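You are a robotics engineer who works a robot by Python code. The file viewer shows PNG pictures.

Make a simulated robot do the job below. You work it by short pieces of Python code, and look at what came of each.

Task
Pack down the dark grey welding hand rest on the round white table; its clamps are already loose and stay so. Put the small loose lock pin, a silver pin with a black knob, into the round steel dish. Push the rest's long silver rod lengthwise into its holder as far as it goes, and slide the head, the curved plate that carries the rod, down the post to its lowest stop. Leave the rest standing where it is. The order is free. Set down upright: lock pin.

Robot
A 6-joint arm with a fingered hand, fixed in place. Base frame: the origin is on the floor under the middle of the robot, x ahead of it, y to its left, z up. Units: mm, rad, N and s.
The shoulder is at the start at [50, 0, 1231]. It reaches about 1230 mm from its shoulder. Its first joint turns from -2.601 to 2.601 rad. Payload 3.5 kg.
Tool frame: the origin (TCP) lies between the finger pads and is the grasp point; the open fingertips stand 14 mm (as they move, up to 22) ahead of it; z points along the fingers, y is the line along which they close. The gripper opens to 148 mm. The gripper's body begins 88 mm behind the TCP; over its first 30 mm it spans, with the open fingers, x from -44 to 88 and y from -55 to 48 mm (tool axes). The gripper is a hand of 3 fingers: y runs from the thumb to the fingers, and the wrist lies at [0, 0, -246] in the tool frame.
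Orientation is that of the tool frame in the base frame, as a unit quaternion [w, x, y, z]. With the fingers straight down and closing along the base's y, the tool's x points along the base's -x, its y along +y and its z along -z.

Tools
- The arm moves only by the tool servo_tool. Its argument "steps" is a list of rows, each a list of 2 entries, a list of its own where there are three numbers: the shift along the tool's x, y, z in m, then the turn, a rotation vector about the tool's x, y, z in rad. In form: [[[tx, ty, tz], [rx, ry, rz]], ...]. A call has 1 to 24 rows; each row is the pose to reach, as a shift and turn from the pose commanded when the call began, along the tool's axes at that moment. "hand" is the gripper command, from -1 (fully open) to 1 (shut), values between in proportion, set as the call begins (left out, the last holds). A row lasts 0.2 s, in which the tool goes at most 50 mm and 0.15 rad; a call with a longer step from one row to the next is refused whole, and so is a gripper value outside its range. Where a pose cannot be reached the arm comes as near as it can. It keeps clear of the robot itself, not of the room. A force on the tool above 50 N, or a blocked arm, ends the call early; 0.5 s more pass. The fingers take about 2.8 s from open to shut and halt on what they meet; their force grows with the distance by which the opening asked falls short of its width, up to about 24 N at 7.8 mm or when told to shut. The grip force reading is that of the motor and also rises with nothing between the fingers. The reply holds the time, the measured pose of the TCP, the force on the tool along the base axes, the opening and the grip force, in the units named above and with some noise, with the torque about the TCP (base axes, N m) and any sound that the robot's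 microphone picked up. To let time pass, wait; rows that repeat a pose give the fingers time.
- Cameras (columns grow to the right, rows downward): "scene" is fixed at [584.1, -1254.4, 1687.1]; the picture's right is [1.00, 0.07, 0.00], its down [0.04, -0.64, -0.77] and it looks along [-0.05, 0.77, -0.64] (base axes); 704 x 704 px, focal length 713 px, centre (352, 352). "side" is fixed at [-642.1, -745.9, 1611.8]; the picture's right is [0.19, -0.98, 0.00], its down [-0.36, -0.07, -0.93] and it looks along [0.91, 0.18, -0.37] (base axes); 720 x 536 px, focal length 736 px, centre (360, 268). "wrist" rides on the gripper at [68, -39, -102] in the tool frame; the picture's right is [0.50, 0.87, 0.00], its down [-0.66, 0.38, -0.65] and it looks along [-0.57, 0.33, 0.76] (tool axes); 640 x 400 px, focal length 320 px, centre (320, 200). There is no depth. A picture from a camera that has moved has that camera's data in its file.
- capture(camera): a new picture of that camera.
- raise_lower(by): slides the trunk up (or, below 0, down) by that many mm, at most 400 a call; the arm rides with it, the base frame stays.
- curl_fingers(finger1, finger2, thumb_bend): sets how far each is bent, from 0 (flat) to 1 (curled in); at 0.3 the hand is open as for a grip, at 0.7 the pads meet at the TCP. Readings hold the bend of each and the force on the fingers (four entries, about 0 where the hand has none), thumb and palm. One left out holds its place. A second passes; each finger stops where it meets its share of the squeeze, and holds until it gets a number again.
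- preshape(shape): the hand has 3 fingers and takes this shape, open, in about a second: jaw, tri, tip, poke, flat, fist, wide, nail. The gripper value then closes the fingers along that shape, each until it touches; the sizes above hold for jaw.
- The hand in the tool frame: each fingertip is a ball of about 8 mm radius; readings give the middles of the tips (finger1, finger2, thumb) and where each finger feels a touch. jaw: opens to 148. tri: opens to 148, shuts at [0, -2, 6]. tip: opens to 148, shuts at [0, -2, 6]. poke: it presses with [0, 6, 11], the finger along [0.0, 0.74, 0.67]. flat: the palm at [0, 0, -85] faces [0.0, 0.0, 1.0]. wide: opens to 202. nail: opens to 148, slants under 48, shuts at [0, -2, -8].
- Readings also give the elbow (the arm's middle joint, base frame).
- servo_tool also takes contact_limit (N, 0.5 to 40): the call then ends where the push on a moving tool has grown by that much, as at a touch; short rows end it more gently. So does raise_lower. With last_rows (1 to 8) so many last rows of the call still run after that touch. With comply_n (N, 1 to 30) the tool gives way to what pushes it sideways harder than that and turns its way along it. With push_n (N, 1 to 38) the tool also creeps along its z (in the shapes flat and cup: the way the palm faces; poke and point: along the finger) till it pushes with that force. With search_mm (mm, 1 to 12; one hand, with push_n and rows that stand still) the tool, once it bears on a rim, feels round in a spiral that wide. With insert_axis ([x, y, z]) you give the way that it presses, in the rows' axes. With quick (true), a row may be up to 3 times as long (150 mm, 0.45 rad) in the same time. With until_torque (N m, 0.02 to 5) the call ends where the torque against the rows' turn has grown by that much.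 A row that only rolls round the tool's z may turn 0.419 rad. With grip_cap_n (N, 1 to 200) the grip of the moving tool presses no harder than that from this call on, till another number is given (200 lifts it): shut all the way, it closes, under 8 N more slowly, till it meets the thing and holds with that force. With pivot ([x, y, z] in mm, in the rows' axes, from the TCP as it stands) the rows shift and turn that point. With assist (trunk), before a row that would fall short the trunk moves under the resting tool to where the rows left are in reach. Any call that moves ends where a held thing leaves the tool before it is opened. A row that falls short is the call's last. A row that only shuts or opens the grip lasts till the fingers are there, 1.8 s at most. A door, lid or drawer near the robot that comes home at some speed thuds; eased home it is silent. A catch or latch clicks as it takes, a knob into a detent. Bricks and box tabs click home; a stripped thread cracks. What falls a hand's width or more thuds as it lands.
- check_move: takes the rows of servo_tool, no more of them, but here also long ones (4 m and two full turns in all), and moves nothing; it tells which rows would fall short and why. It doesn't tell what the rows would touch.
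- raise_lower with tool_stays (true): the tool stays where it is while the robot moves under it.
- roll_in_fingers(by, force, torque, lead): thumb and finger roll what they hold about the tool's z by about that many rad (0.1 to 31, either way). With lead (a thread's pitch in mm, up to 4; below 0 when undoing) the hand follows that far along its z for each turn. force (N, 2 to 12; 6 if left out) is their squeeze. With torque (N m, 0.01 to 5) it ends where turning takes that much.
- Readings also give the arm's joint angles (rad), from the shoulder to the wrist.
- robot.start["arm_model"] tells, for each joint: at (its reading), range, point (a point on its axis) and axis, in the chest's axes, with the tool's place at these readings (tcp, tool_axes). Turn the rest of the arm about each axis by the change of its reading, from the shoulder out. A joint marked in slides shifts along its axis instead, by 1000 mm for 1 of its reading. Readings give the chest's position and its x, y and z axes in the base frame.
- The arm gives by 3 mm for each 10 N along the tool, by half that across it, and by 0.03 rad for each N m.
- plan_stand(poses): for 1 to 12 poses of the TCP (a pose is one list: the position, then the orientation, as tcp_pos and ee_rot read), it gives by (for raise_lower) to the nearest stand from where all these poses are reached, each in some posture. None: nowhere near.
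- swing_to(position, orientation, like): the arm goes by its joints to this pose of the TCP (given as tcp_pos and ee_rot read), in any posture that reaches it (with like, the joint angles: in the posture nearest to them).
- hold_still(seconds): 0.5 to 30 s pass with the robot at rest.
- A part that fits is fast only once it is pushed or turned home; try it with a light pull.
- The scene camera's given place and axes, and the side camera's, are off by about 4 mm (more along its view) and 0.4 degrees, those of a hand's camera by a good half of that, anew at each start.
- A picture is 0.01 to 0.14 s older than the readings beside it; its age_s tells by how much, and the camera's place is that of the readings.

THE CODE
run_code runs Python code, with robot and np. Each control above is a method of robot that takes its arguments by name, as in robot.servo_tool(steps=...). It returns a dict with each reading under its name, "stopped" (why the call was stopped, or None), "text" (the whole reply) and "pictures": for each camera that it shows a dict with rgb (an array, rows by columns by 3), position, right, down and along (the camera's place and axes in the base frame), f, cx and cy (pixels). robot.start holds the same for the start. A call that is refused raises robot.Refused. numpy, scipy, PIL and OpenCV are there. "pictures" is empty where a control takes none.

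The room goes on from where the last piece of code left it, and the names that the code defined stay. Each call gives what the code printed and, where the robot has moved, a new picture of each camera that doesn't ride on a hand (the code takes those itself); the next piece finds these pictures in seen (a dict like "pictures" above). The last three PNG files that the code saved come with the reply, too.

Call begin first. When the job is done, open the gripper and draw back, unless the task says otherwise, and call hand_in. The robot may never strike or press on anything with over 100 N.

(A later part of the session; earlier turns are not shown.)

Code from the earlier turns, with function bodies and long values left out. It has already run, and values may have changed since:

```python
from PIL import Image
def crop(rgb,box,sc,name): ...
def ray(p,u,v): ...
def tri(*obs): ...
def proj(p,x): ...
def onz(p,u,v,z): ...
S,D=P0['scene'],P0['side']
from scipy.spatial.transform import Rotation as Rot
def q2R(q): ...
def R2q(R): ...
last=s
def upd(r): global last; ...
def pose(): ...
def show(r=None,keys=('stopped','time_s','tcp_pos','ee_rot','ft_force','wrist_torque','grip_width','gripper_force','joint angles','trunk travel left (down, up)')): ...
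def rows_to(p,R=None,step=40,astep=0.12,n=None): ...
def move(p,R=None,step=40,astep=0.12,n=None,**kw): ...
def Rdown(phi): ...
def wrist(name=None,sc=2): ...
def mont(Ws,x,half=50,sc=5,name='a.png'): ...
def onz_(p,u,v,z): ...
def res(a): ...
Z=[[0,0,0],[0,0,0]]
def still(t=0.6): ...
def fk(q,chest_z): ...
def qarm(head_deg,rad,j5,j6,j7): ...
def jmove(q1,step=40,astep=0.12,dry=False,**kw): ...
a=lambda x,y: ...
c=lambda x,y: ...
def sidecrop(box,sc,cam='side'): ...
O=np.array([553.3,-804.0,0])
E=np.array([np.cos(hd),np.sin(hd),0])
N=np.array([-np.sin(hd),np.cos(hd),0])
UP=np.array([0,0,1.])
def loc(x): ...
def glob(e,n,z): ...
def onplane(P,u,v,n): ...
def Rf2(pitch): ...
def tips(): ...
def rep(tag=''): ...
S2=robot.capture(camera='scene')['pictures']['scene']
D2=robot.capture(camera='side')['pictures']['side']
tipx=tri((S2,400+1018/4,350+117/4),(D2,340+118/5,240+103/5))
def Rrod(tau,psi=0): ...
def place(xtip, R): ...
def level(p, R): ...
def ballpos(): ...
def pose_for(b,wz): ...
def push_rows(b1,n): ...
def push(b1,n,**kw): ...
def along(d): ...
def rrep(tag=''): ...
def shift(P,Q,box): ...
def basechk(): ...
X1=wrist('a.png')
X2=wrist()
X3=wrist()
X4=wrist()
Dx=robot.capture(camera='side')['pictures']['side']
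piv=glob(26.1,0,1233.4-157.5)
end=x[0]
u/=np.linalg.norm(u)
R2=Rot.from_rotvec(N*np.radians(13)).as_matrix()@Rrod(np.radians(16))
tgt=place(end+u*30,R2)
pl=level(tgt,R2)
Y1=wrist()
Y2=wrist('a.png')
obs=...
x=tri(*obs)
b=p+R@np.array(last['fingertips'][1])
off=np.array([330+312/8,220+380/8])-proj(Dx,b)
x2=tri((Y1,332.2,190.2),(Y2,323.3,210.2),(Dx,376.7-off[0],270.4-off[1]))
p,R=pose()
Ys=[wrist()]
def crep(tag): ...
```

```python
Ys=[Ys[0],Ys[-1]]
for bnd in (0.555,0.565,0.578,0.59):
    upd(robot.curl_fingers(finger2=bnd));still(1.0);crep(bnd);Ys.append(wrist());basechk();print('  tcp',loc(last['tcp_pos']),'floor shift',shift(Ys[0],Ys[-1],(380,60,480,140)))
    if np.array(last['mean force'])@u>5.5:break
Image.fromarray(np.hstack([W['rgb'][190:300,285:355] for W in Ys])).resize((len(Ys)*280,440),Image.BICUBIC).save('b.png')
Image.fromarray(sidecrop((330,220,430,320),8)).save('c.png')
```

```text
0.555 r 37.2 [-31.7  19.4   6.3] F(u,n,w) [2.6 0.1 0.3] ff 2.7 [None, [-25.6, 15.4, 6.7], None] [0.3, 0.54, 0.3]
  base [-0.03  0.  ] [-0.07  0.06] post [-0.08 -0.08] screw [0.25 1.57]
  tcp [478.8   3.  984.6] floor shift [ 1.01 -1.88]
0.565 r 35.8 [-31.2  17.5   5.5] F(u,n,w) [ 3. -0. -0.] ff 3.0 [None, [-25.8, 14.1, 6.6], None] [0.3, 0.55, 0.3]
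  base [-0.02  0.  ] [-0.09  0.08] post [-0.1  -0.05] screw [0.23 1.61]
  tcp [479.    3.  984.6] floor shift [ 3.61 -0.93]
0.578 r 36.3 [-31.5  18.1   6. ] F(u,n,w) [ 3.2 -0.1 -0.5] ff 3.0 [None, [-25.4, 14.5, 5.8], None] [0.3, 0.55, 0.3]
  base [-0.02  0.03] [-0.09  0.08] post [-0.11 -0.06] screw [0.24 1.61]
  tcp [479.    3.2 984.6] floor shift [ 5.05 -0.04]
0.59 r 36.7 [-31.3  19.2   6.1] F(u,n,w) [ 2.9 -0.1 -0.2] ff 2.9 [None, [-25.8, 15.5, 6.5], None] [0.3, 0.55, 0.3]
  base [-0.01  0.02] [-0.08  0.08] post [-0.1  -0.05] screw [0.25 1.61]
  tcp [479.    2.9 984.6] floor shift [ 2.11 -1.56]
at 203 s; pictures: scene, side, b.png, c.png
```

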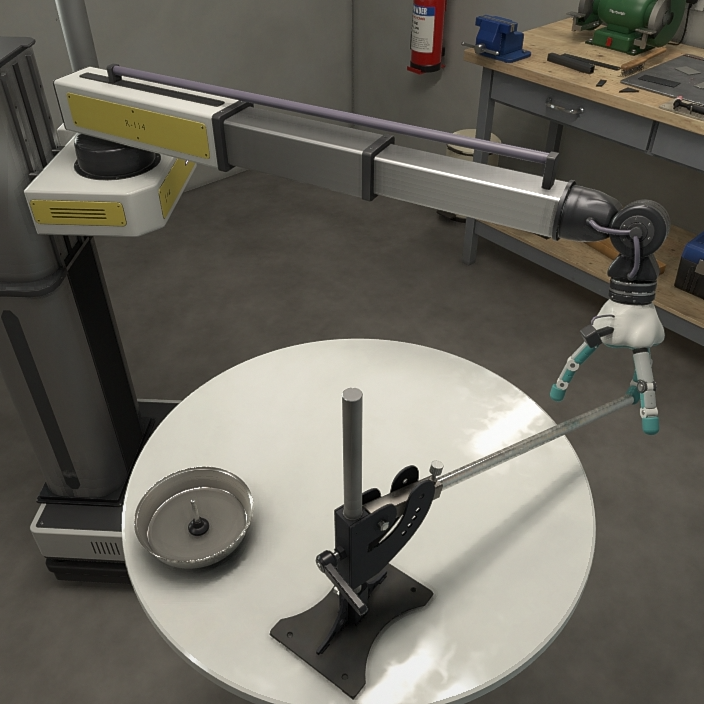

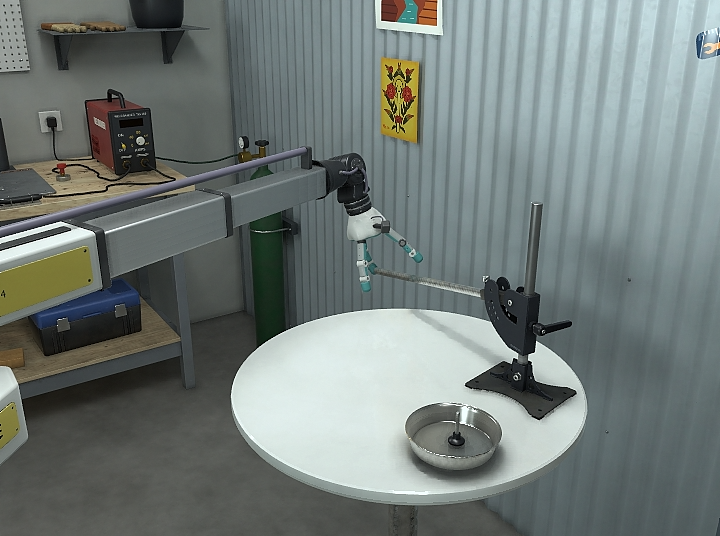

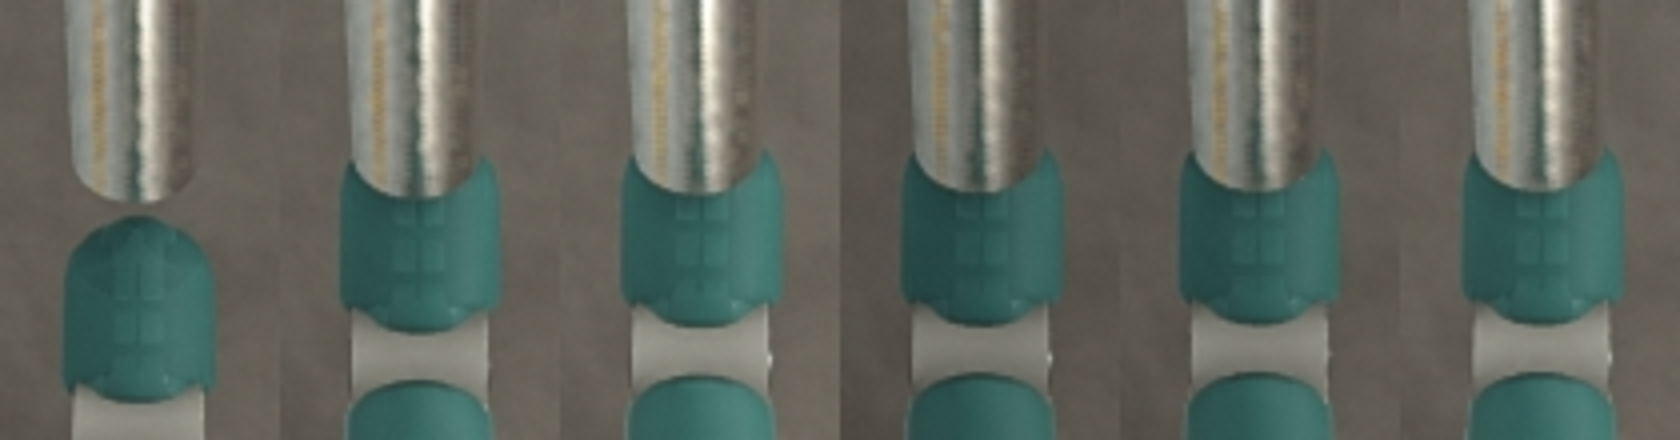

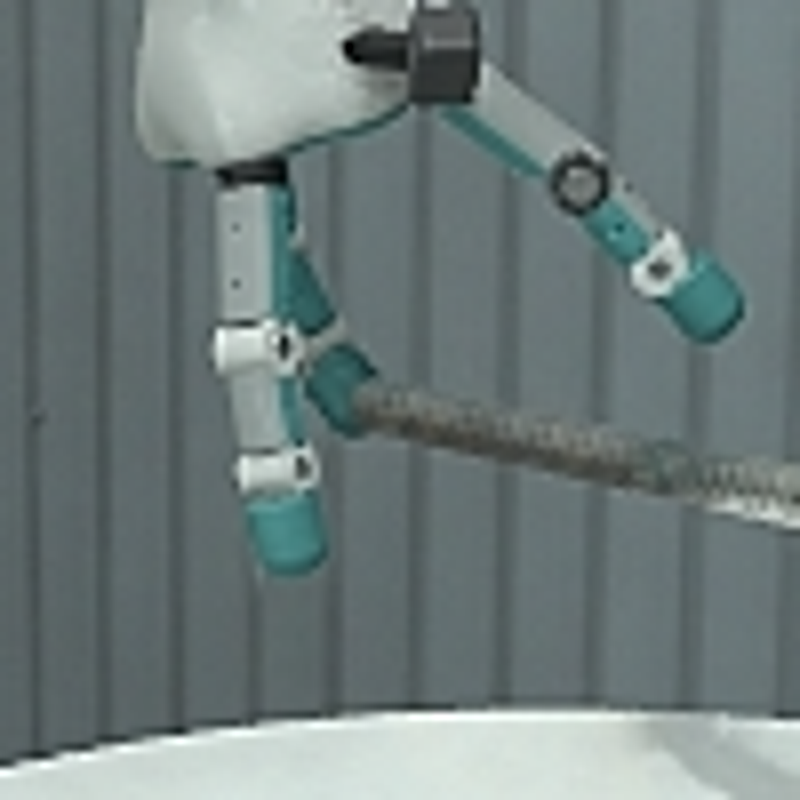

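```python
Ys=[Ys[0],Ys[-1]];Sa=basechk()
for cap in (10,13.5):
    upd(robot.servo_tool(steps=[Z]*2,grip_cap_n=cap))
    upd(robot.curl_fingers(finger2=0.6));still(1.2);crep(cap);Ys.append(wrist());Sb=basechk();print('  tcp',loc(last['tcp_pos']))
Image.fromarray(np.hstack([W['rgb'][190:300,285:355] for W in Ys])).resize((len(Ys)*280,440),Image.BICUBIC).save('b.png')
Image.fromarray(np.hstack([W['rgb'][370:430,600:660] for W in (Sa,Sb)])).resize((1200,600),Image.BICUBIC).save('c.png')
```

```text
base [-0.    0.02] [-0.08  0.07] post [-0.12 -0.06] screw [0.24 1.63]
10 r 36.2 [-31.2  18.4   6.7] F(u,n,w) [3.3 0.3 0.4] ff 3.3 [None, [-26.1, 15.5, 7.0], None] [0.3, 0.55, 0.3]
  base [-0.02 -0.  ] [-0.09  0.07] post [-0.1  -0.05] screw [0.24 1.7 ]
  tcp [479.2   3.2 984.6]
13.5 r 35.0 [-30.2  17.6   6.7] F(u,n,w) [ 4.4  0.4 -0.9] ff 4.3 [None, [-24.9, 14.4, 7.4], None] [0.3, 0.55, 0.3]
  base [-0.03 -0.01] [-0.12  0.07] post [-0.13 -0.04] screw [0.23 1.7 ]
  tcp [478.9   1.2 985.5]
at 209 s; pictures: scene, side, b.png, c.png
```

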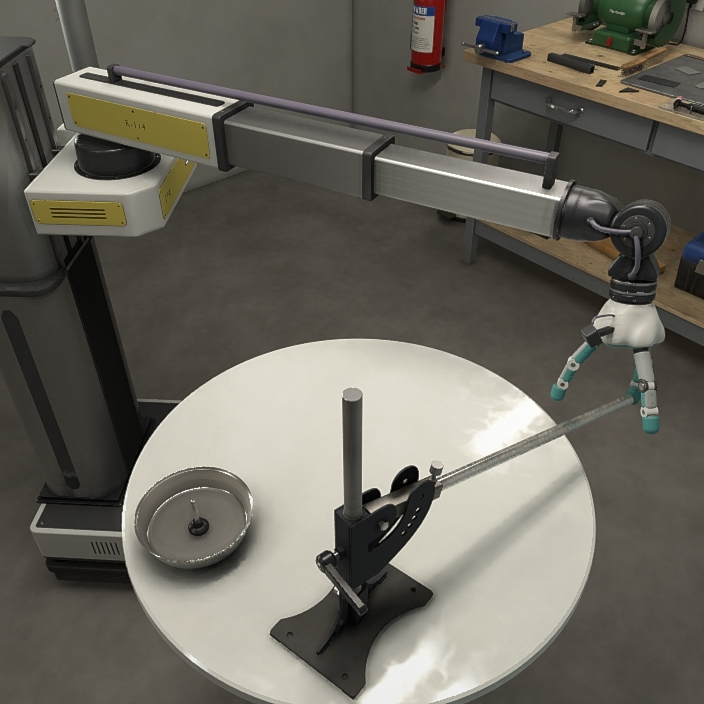

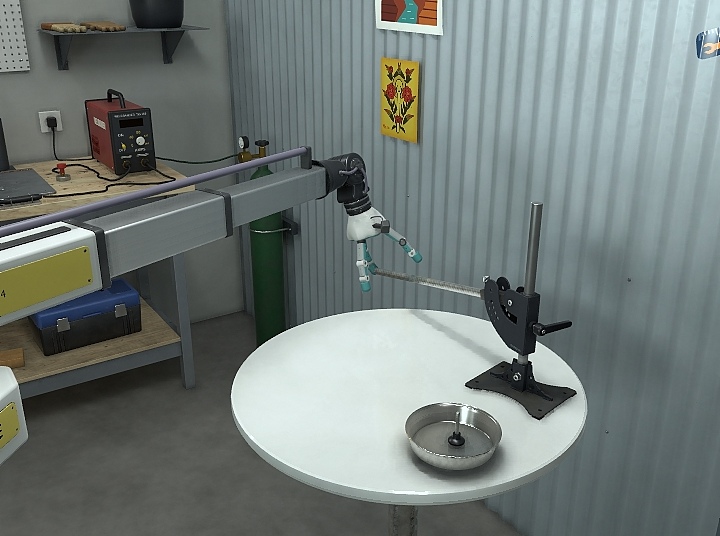

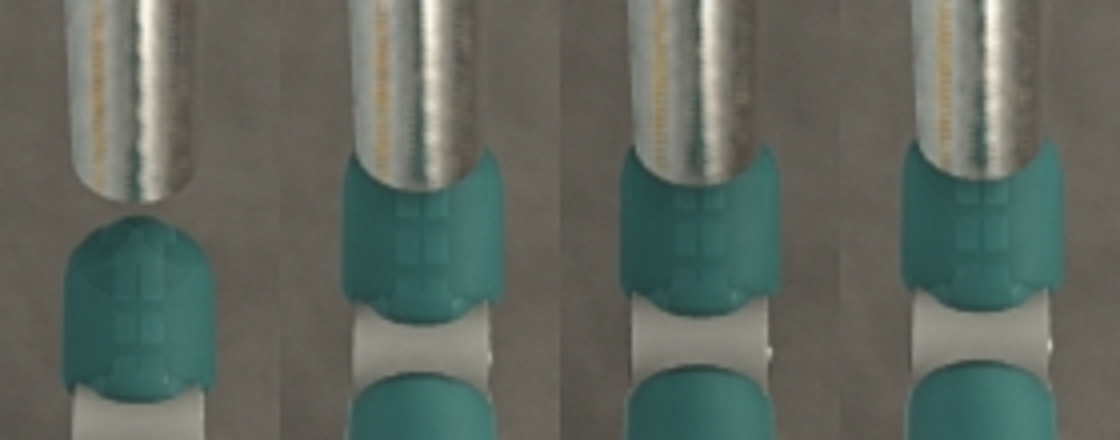

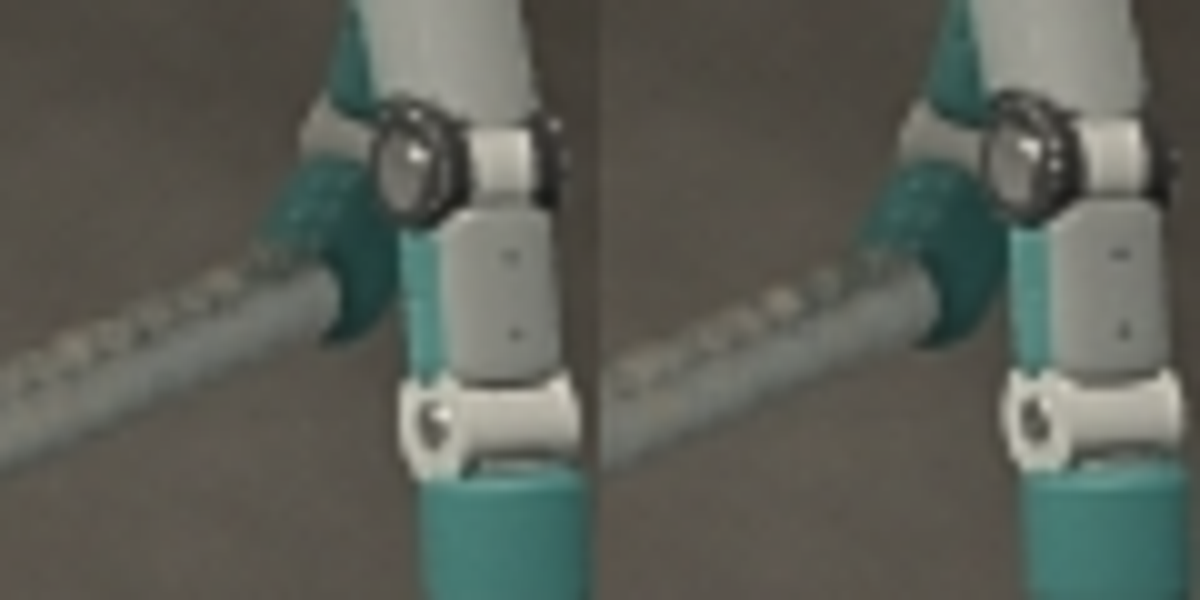

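```python
Ss=[Sa,Sb]
for cap in (18,23):
    upd(robot.servo_tool(steps=[Z]*2,grip_cap_n=cap))
    upd(robot.curl_fingers(finger2=0.61));still(1.2);crep(cap);Ys.append(wrist());Ss.append(basechk());print('  tcp',loc(last['tcp_pos']))
    if np.abs(shift(S,Ss[-1],(262,612,310,660))).max()>0.4:break
Image.fromarray(np.hstack([W['rgb'][190:300,285:355] for W in Ys])).resize((len(Ys)*280,440),Image.BICUBIC).save('b.png')
Image.fromarray(np.vstack([W['rgb'][385:415,590:650] for W in Ss])).resize((600,300*len(Ss)),Image.BICUBIC).save('c.png')
```

```text
18 r 33.6 [-29.2  16.6   8.5] F(u,n,w) [ 5.4  0.3 -0.4] ff 5.6 [None, [-24.5, 14.4, 8.5], None] [0.3, 0.56, 0.3]
  base [-0.03  0.01] [-0.12  0.1 ] post [-0.14 -0.03] screw [0.24 1.74]
  tcp [480.3   3.2 983.9]
23 r 32.3 [-27.9  16.2   7.9] F(u,n,w) [ 6.8  0.4 -1.3] ff 7.2 [None, [-23.7, 12.7, 7.3], None] [0.3, 0.56, 0.31]
  base [-0.11  0.09] [-0.13  0.28] post [-0.27  0.17] screw [0.25 1.91]
  tcp [481.9   2.7 985.8]
at 214 s; pictures: scene, side, b.png, c.png
```

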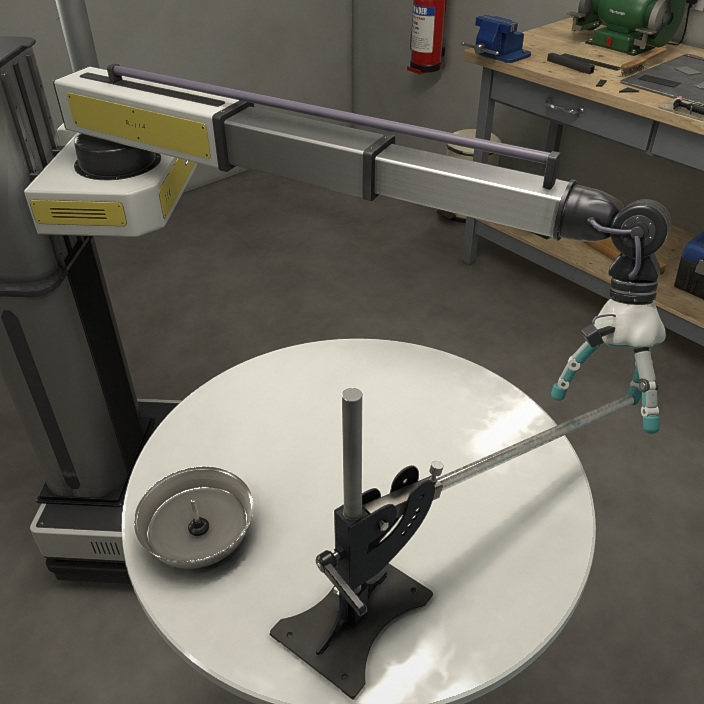

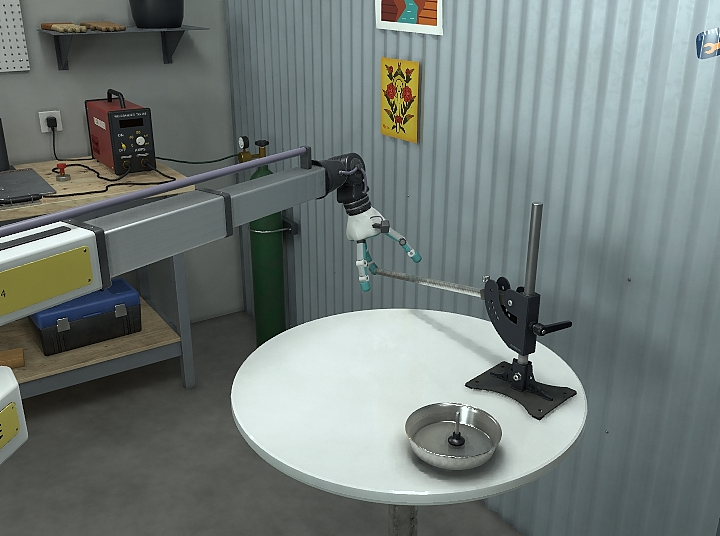

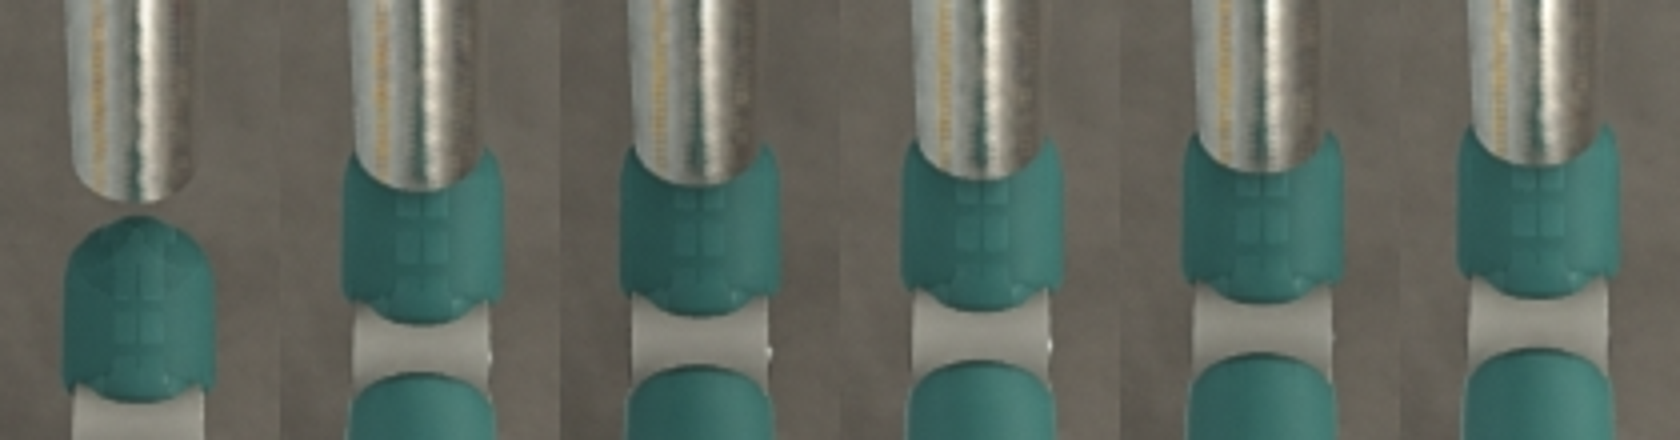

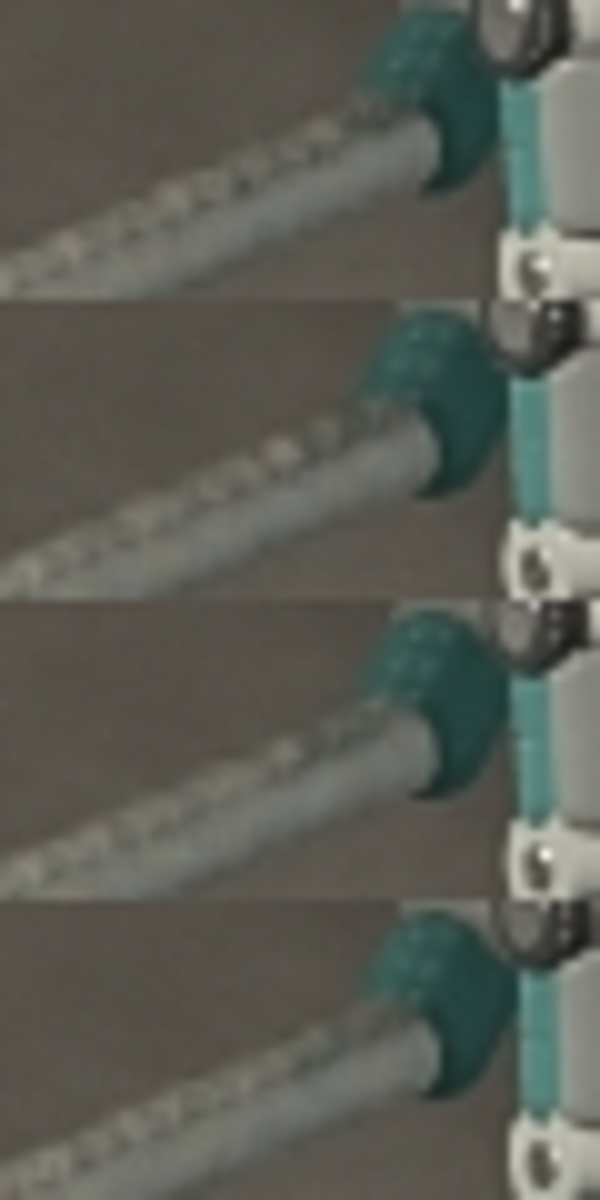

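```python
for bnd in (0.53,0.45,0.3):
    upd(robot.curl_fingers(finger2=bnd));still(0.6);crep(bnd);basechk()
Y9=wrist()
upd(robot.raise_lower(by=110,contact_limit=3));show();basechk()
upd(robot.preshape(shape='jaw'))
p,R=pose();move(p+N*130,step=30);show()
Sf=basechk();Df=robot.capture(camera='side')['pictures']['side']
Image.fromarray(np.vstack([W['rgb'][385:415,590:650] for W in (Sa,Ss[-1],Sf)])).resize((600,900),Image.BICUBIC).save('c.png')
crop(Df['rgb'],(350,190,600,480),4,'a.png')
crop(Sf['rgb'],(120,380,480,704),3,'b.png')
```

```text
0.53 r 40.5 [-35.5  19.4   7.6] F(u,n,w) [ 0.1  0.2 -0.1] ff 0.1 None [0.3, 0.52, 0.31]
  base [-0.09  0.09] [-0.12  0.3 ] post [-0.25  0.14] screw [0.23 1.96]
0.45 r 54.3 [-47.3  26.7   5.7] F(u,n,w) [0.  0.3 0. ] ff 0.0 None [0.3, 0.45, 0.31]
  base [-0.12  0.07] [-0.14  0.3 ] post [-0.27  0.13] screw [0.23 1.97]
0.3 r 82.3 [-71.6  40.6   5.8] F(u,n,w) [ 0.2  0.1 -0.2] ff 0.1 None [0.3, 0.3, 0.31]
  base [-0.11  0.09] [-0.16  0.28] post [-0.26  0.14] screw [0.23 1.97]
{'stopped': None, 'time_s': 227.5, 'tcp_pos': [912.9, -489.8, 1095.3], 'ee_rot': [-0.009, -0.108, 0.978, -0.176], 'ft_force': [-0.3, 0.6, 0.1], 'wrist_torque': [0.0, -0.01, 0.0], 'grip_width': 127.2, 'gripper_force': 0.2, 'joint angles': [0.44, 0.0, 0.248, 0.26, -0.314, -1.403, -2.206], 'trunk travel left (down, up)': [-841.0, 129.0]}
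  base [-0.12  0.07] [-0.13  0.3 ] post [-0.25  0.13] screw [0.32 1.76]
{'stopped': None, 'time_s': 229.9, 'tcp_pos': [826.9, -389.8, 1095.8], 'ee_rot': [-0.009, -0.108, 0.978, -0.176], 'ft_force': [0.0, 0.0, -0.8], 'wrist_torque': [-0.02, 0.02, 0.04], 'grip_width': 147.3, 'gripper_force': 0.0, 'joint angles': [0.377, 0.0, 0.188, 0.201, -0.325, -1.422, -2.145], 'trunk travel left (down, up)': [-841.0, 129.0]}
  base [-0.11  0.04] [-0.09  0.34] post [-0.27  0.14] screw [0.26 1.91]
at 230 s; pictures: scene, side, c.png, a.png, b.png
```

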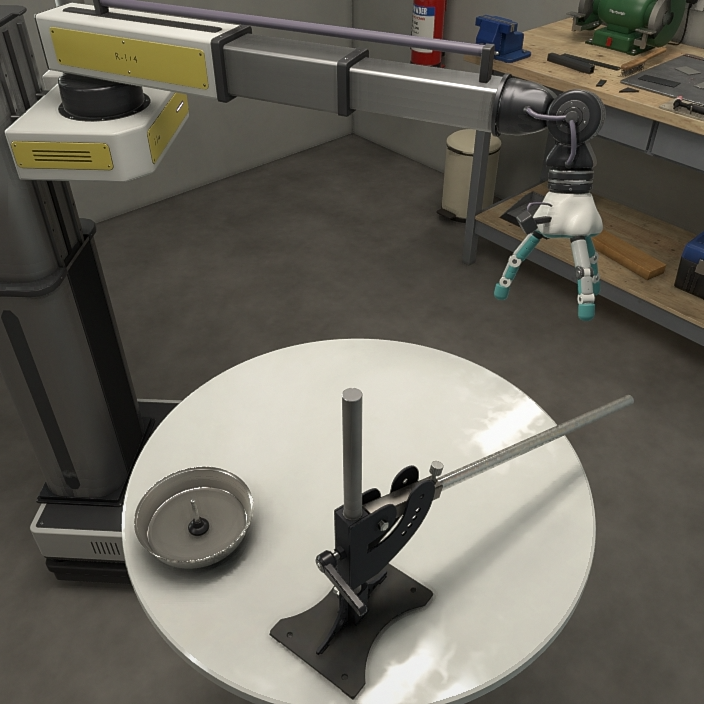

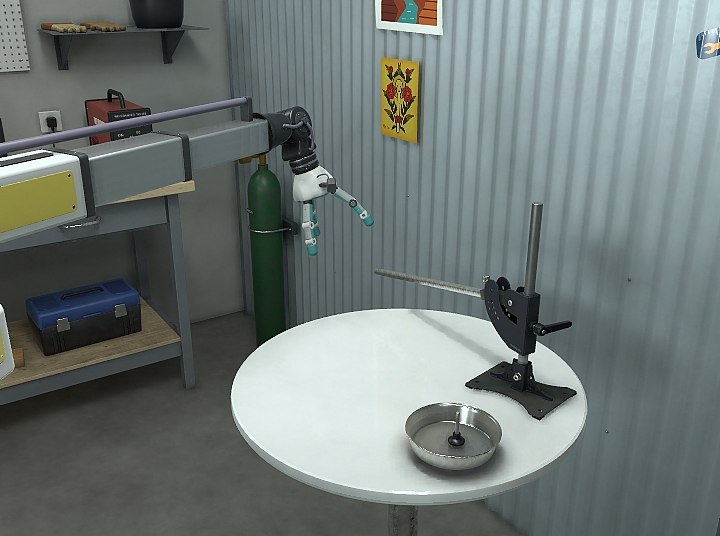

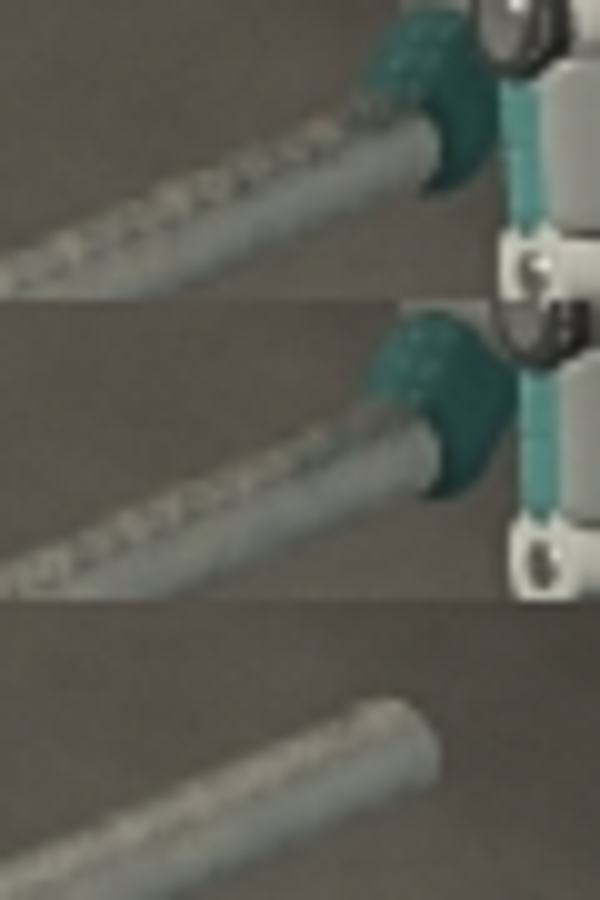

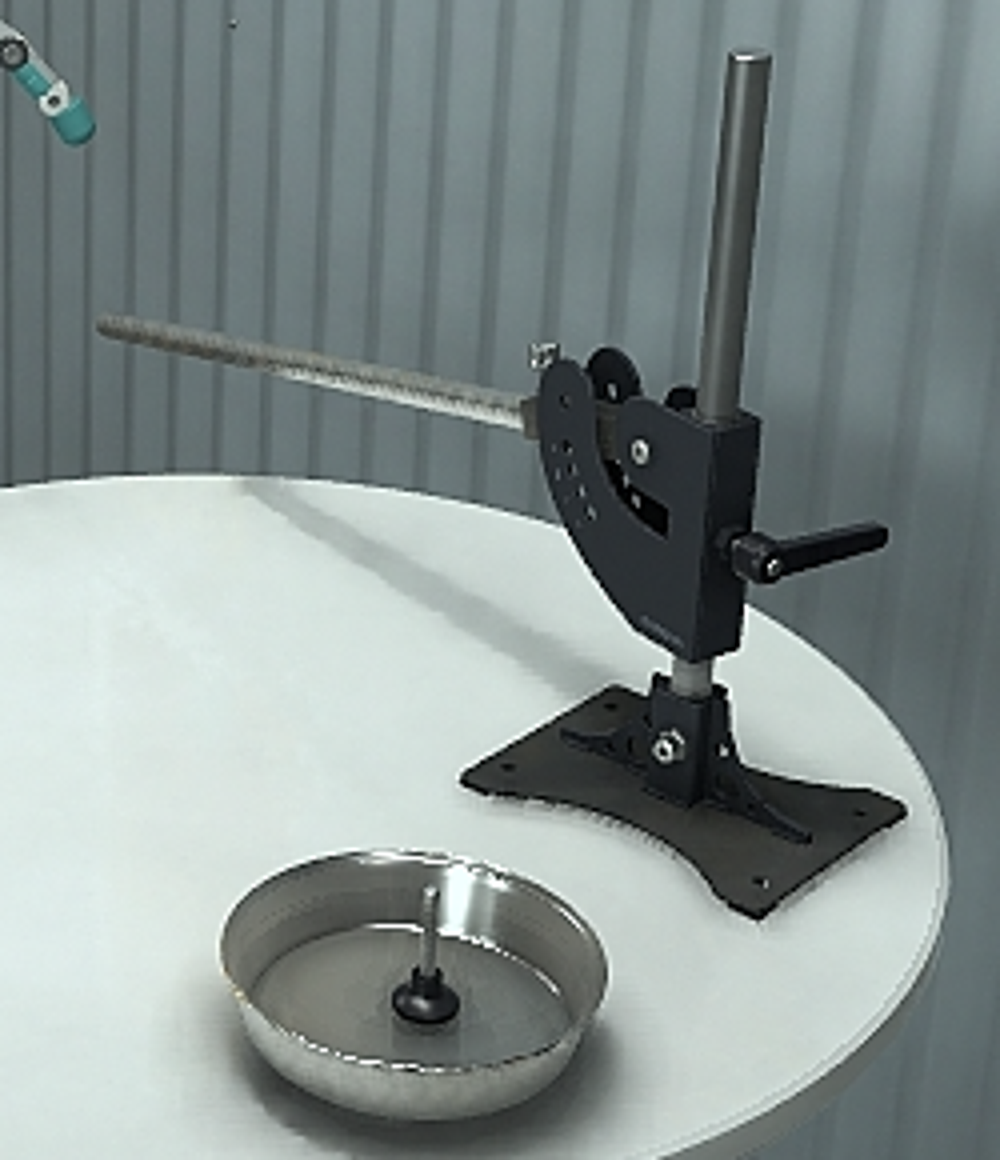

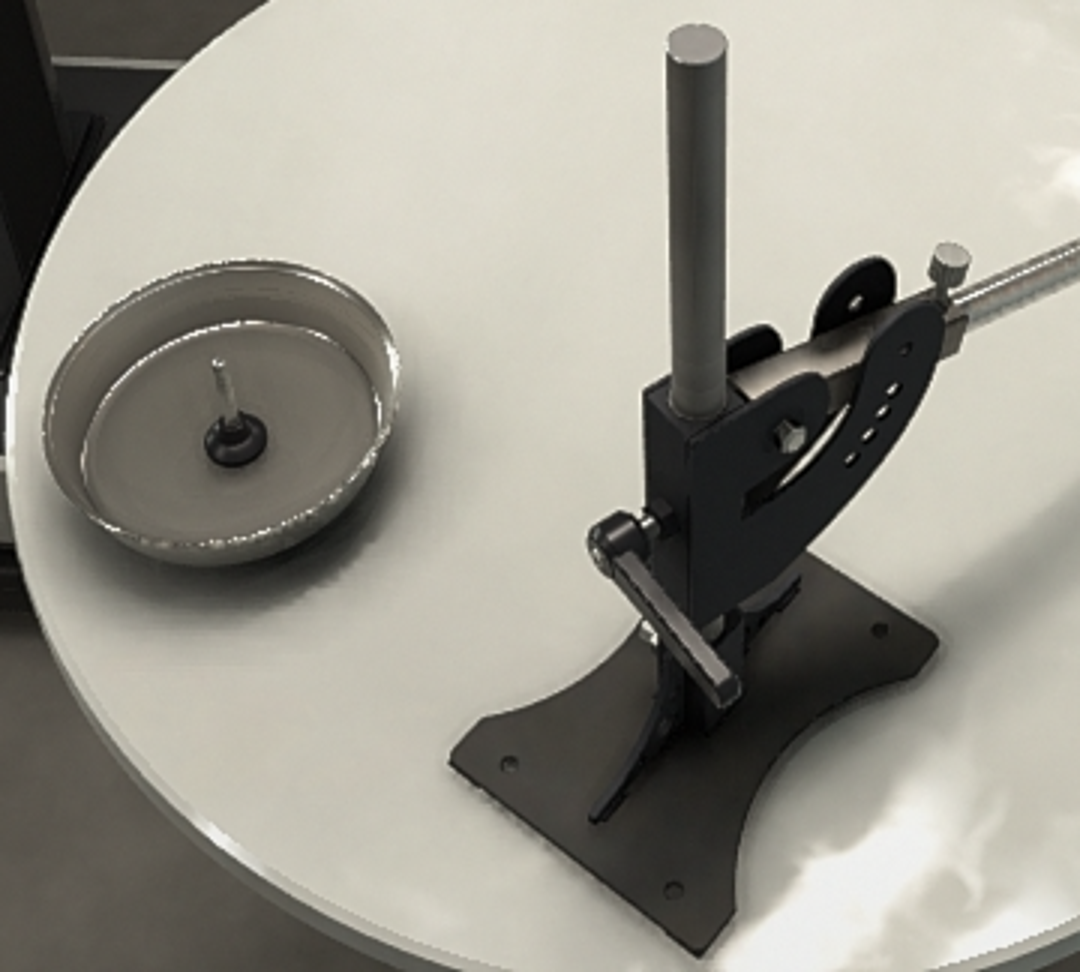

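```python
still(6)
Sg=basechk();Dg=robot.capture(camera='side')['pictures']['side']
print('rod end creep',shift(Sf,Sg,(605,388,642,418)),'head vs. just after its stop',shift(D2,Dg,(515,300,578,352)),shift(S2,Sg,(312,545,345,580)),'pin',shift(S2,Sg,(182,495,215,540)),'dish',shift(S,Sg,(130,460,260,490)))
x=tri((Sg,629.5,400.2),(Dg,376.5,271.5));pv=piv+UP*4
print(x,'rod travel',np.linalg.norm(tipx[0]-pv)-np.linalg.norm(x[0]-pv),'pitch',[round(float(np.degrees(np.arcsin((q-pv)[2]/np.linalg.norm(q-pv)))),1) for q in (tipx[0],x[0])])
print('pin',tri((Sg,120+218/3,380+361/3),(Dg,350+431/4,190+888/4)),tri((Sg,120+236/3,380+440/3),(Dg,350+426/4,190+1002/4)))
show()
```

```text
base [-0.11  0.04] [-0.1   0.32] post [-0.28  0.14] screw [0.27 1.93]
rod end creep [ 0.01 -0.  ] head vs. just after its stop [0.15 0.25] [-0.16  0.21] pin [-0.01 -0.02] dish [-0.06  0.  ]
(array([ 934.4, -474.9,  974.1]), [0.4, 0.4]) rod travel 55.535640400591205 pitch [-10.3, -12.5]
pin (array([ 349.4, -706.1,  985.5]), [1.4, 1.4]) (array([ 349.7, -706.6,  933.1]), [1.3, 1.3])
{'stopped': None, 'time_s': 235.9, 'tcp_pos': [827.1, -389.8, 1095.9], 'ee_rot': [-0.009, -0.108, 0.978, -0.176], 'ft_force': [-0.7, -0.1, 0.7], 'wrist_torque': [0.02, 0.01, -0.02], 'grip_width': 147.3, 'gripper_force': 0.1, 'joint angles': [0.377, 0.0, 0.188, 0.201, -0.323, -1.424, -2.145], 'trunk travel left (down, up)': [-841.0, 129.0]}
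at 236 s; pictures: scene, side
```

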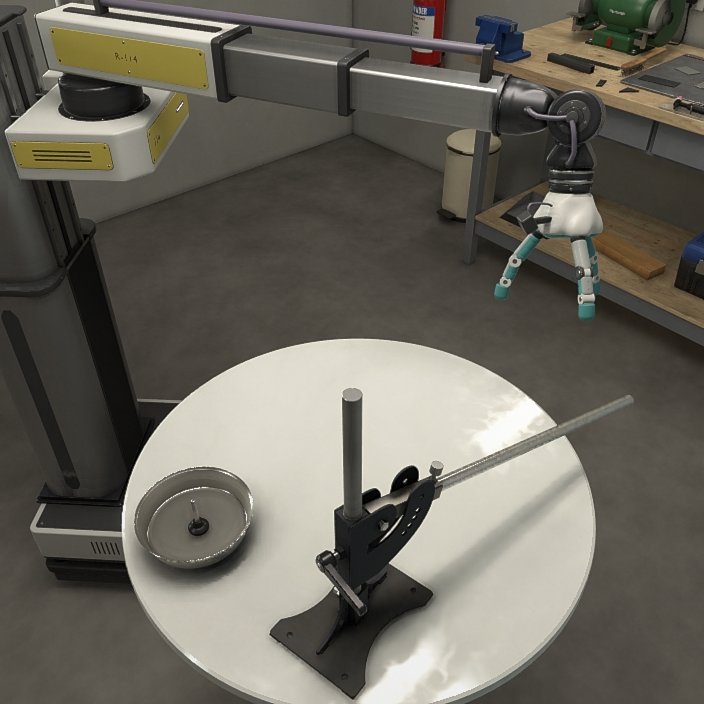

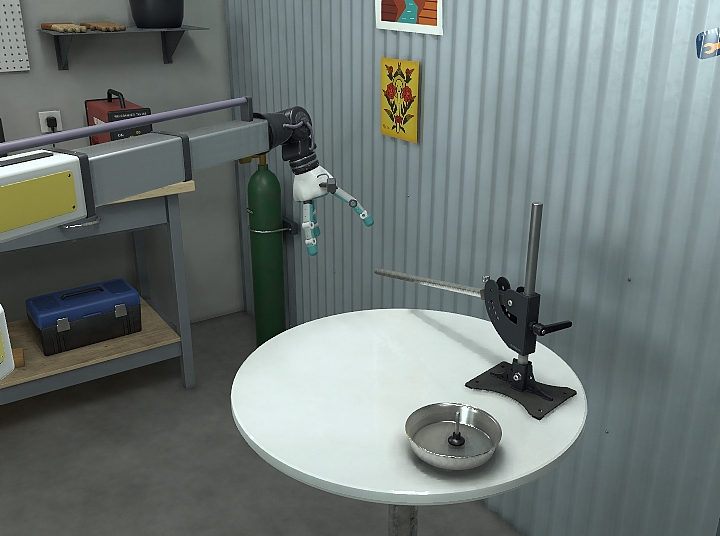

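Request:
hand_in()

```text
Handed in.
```

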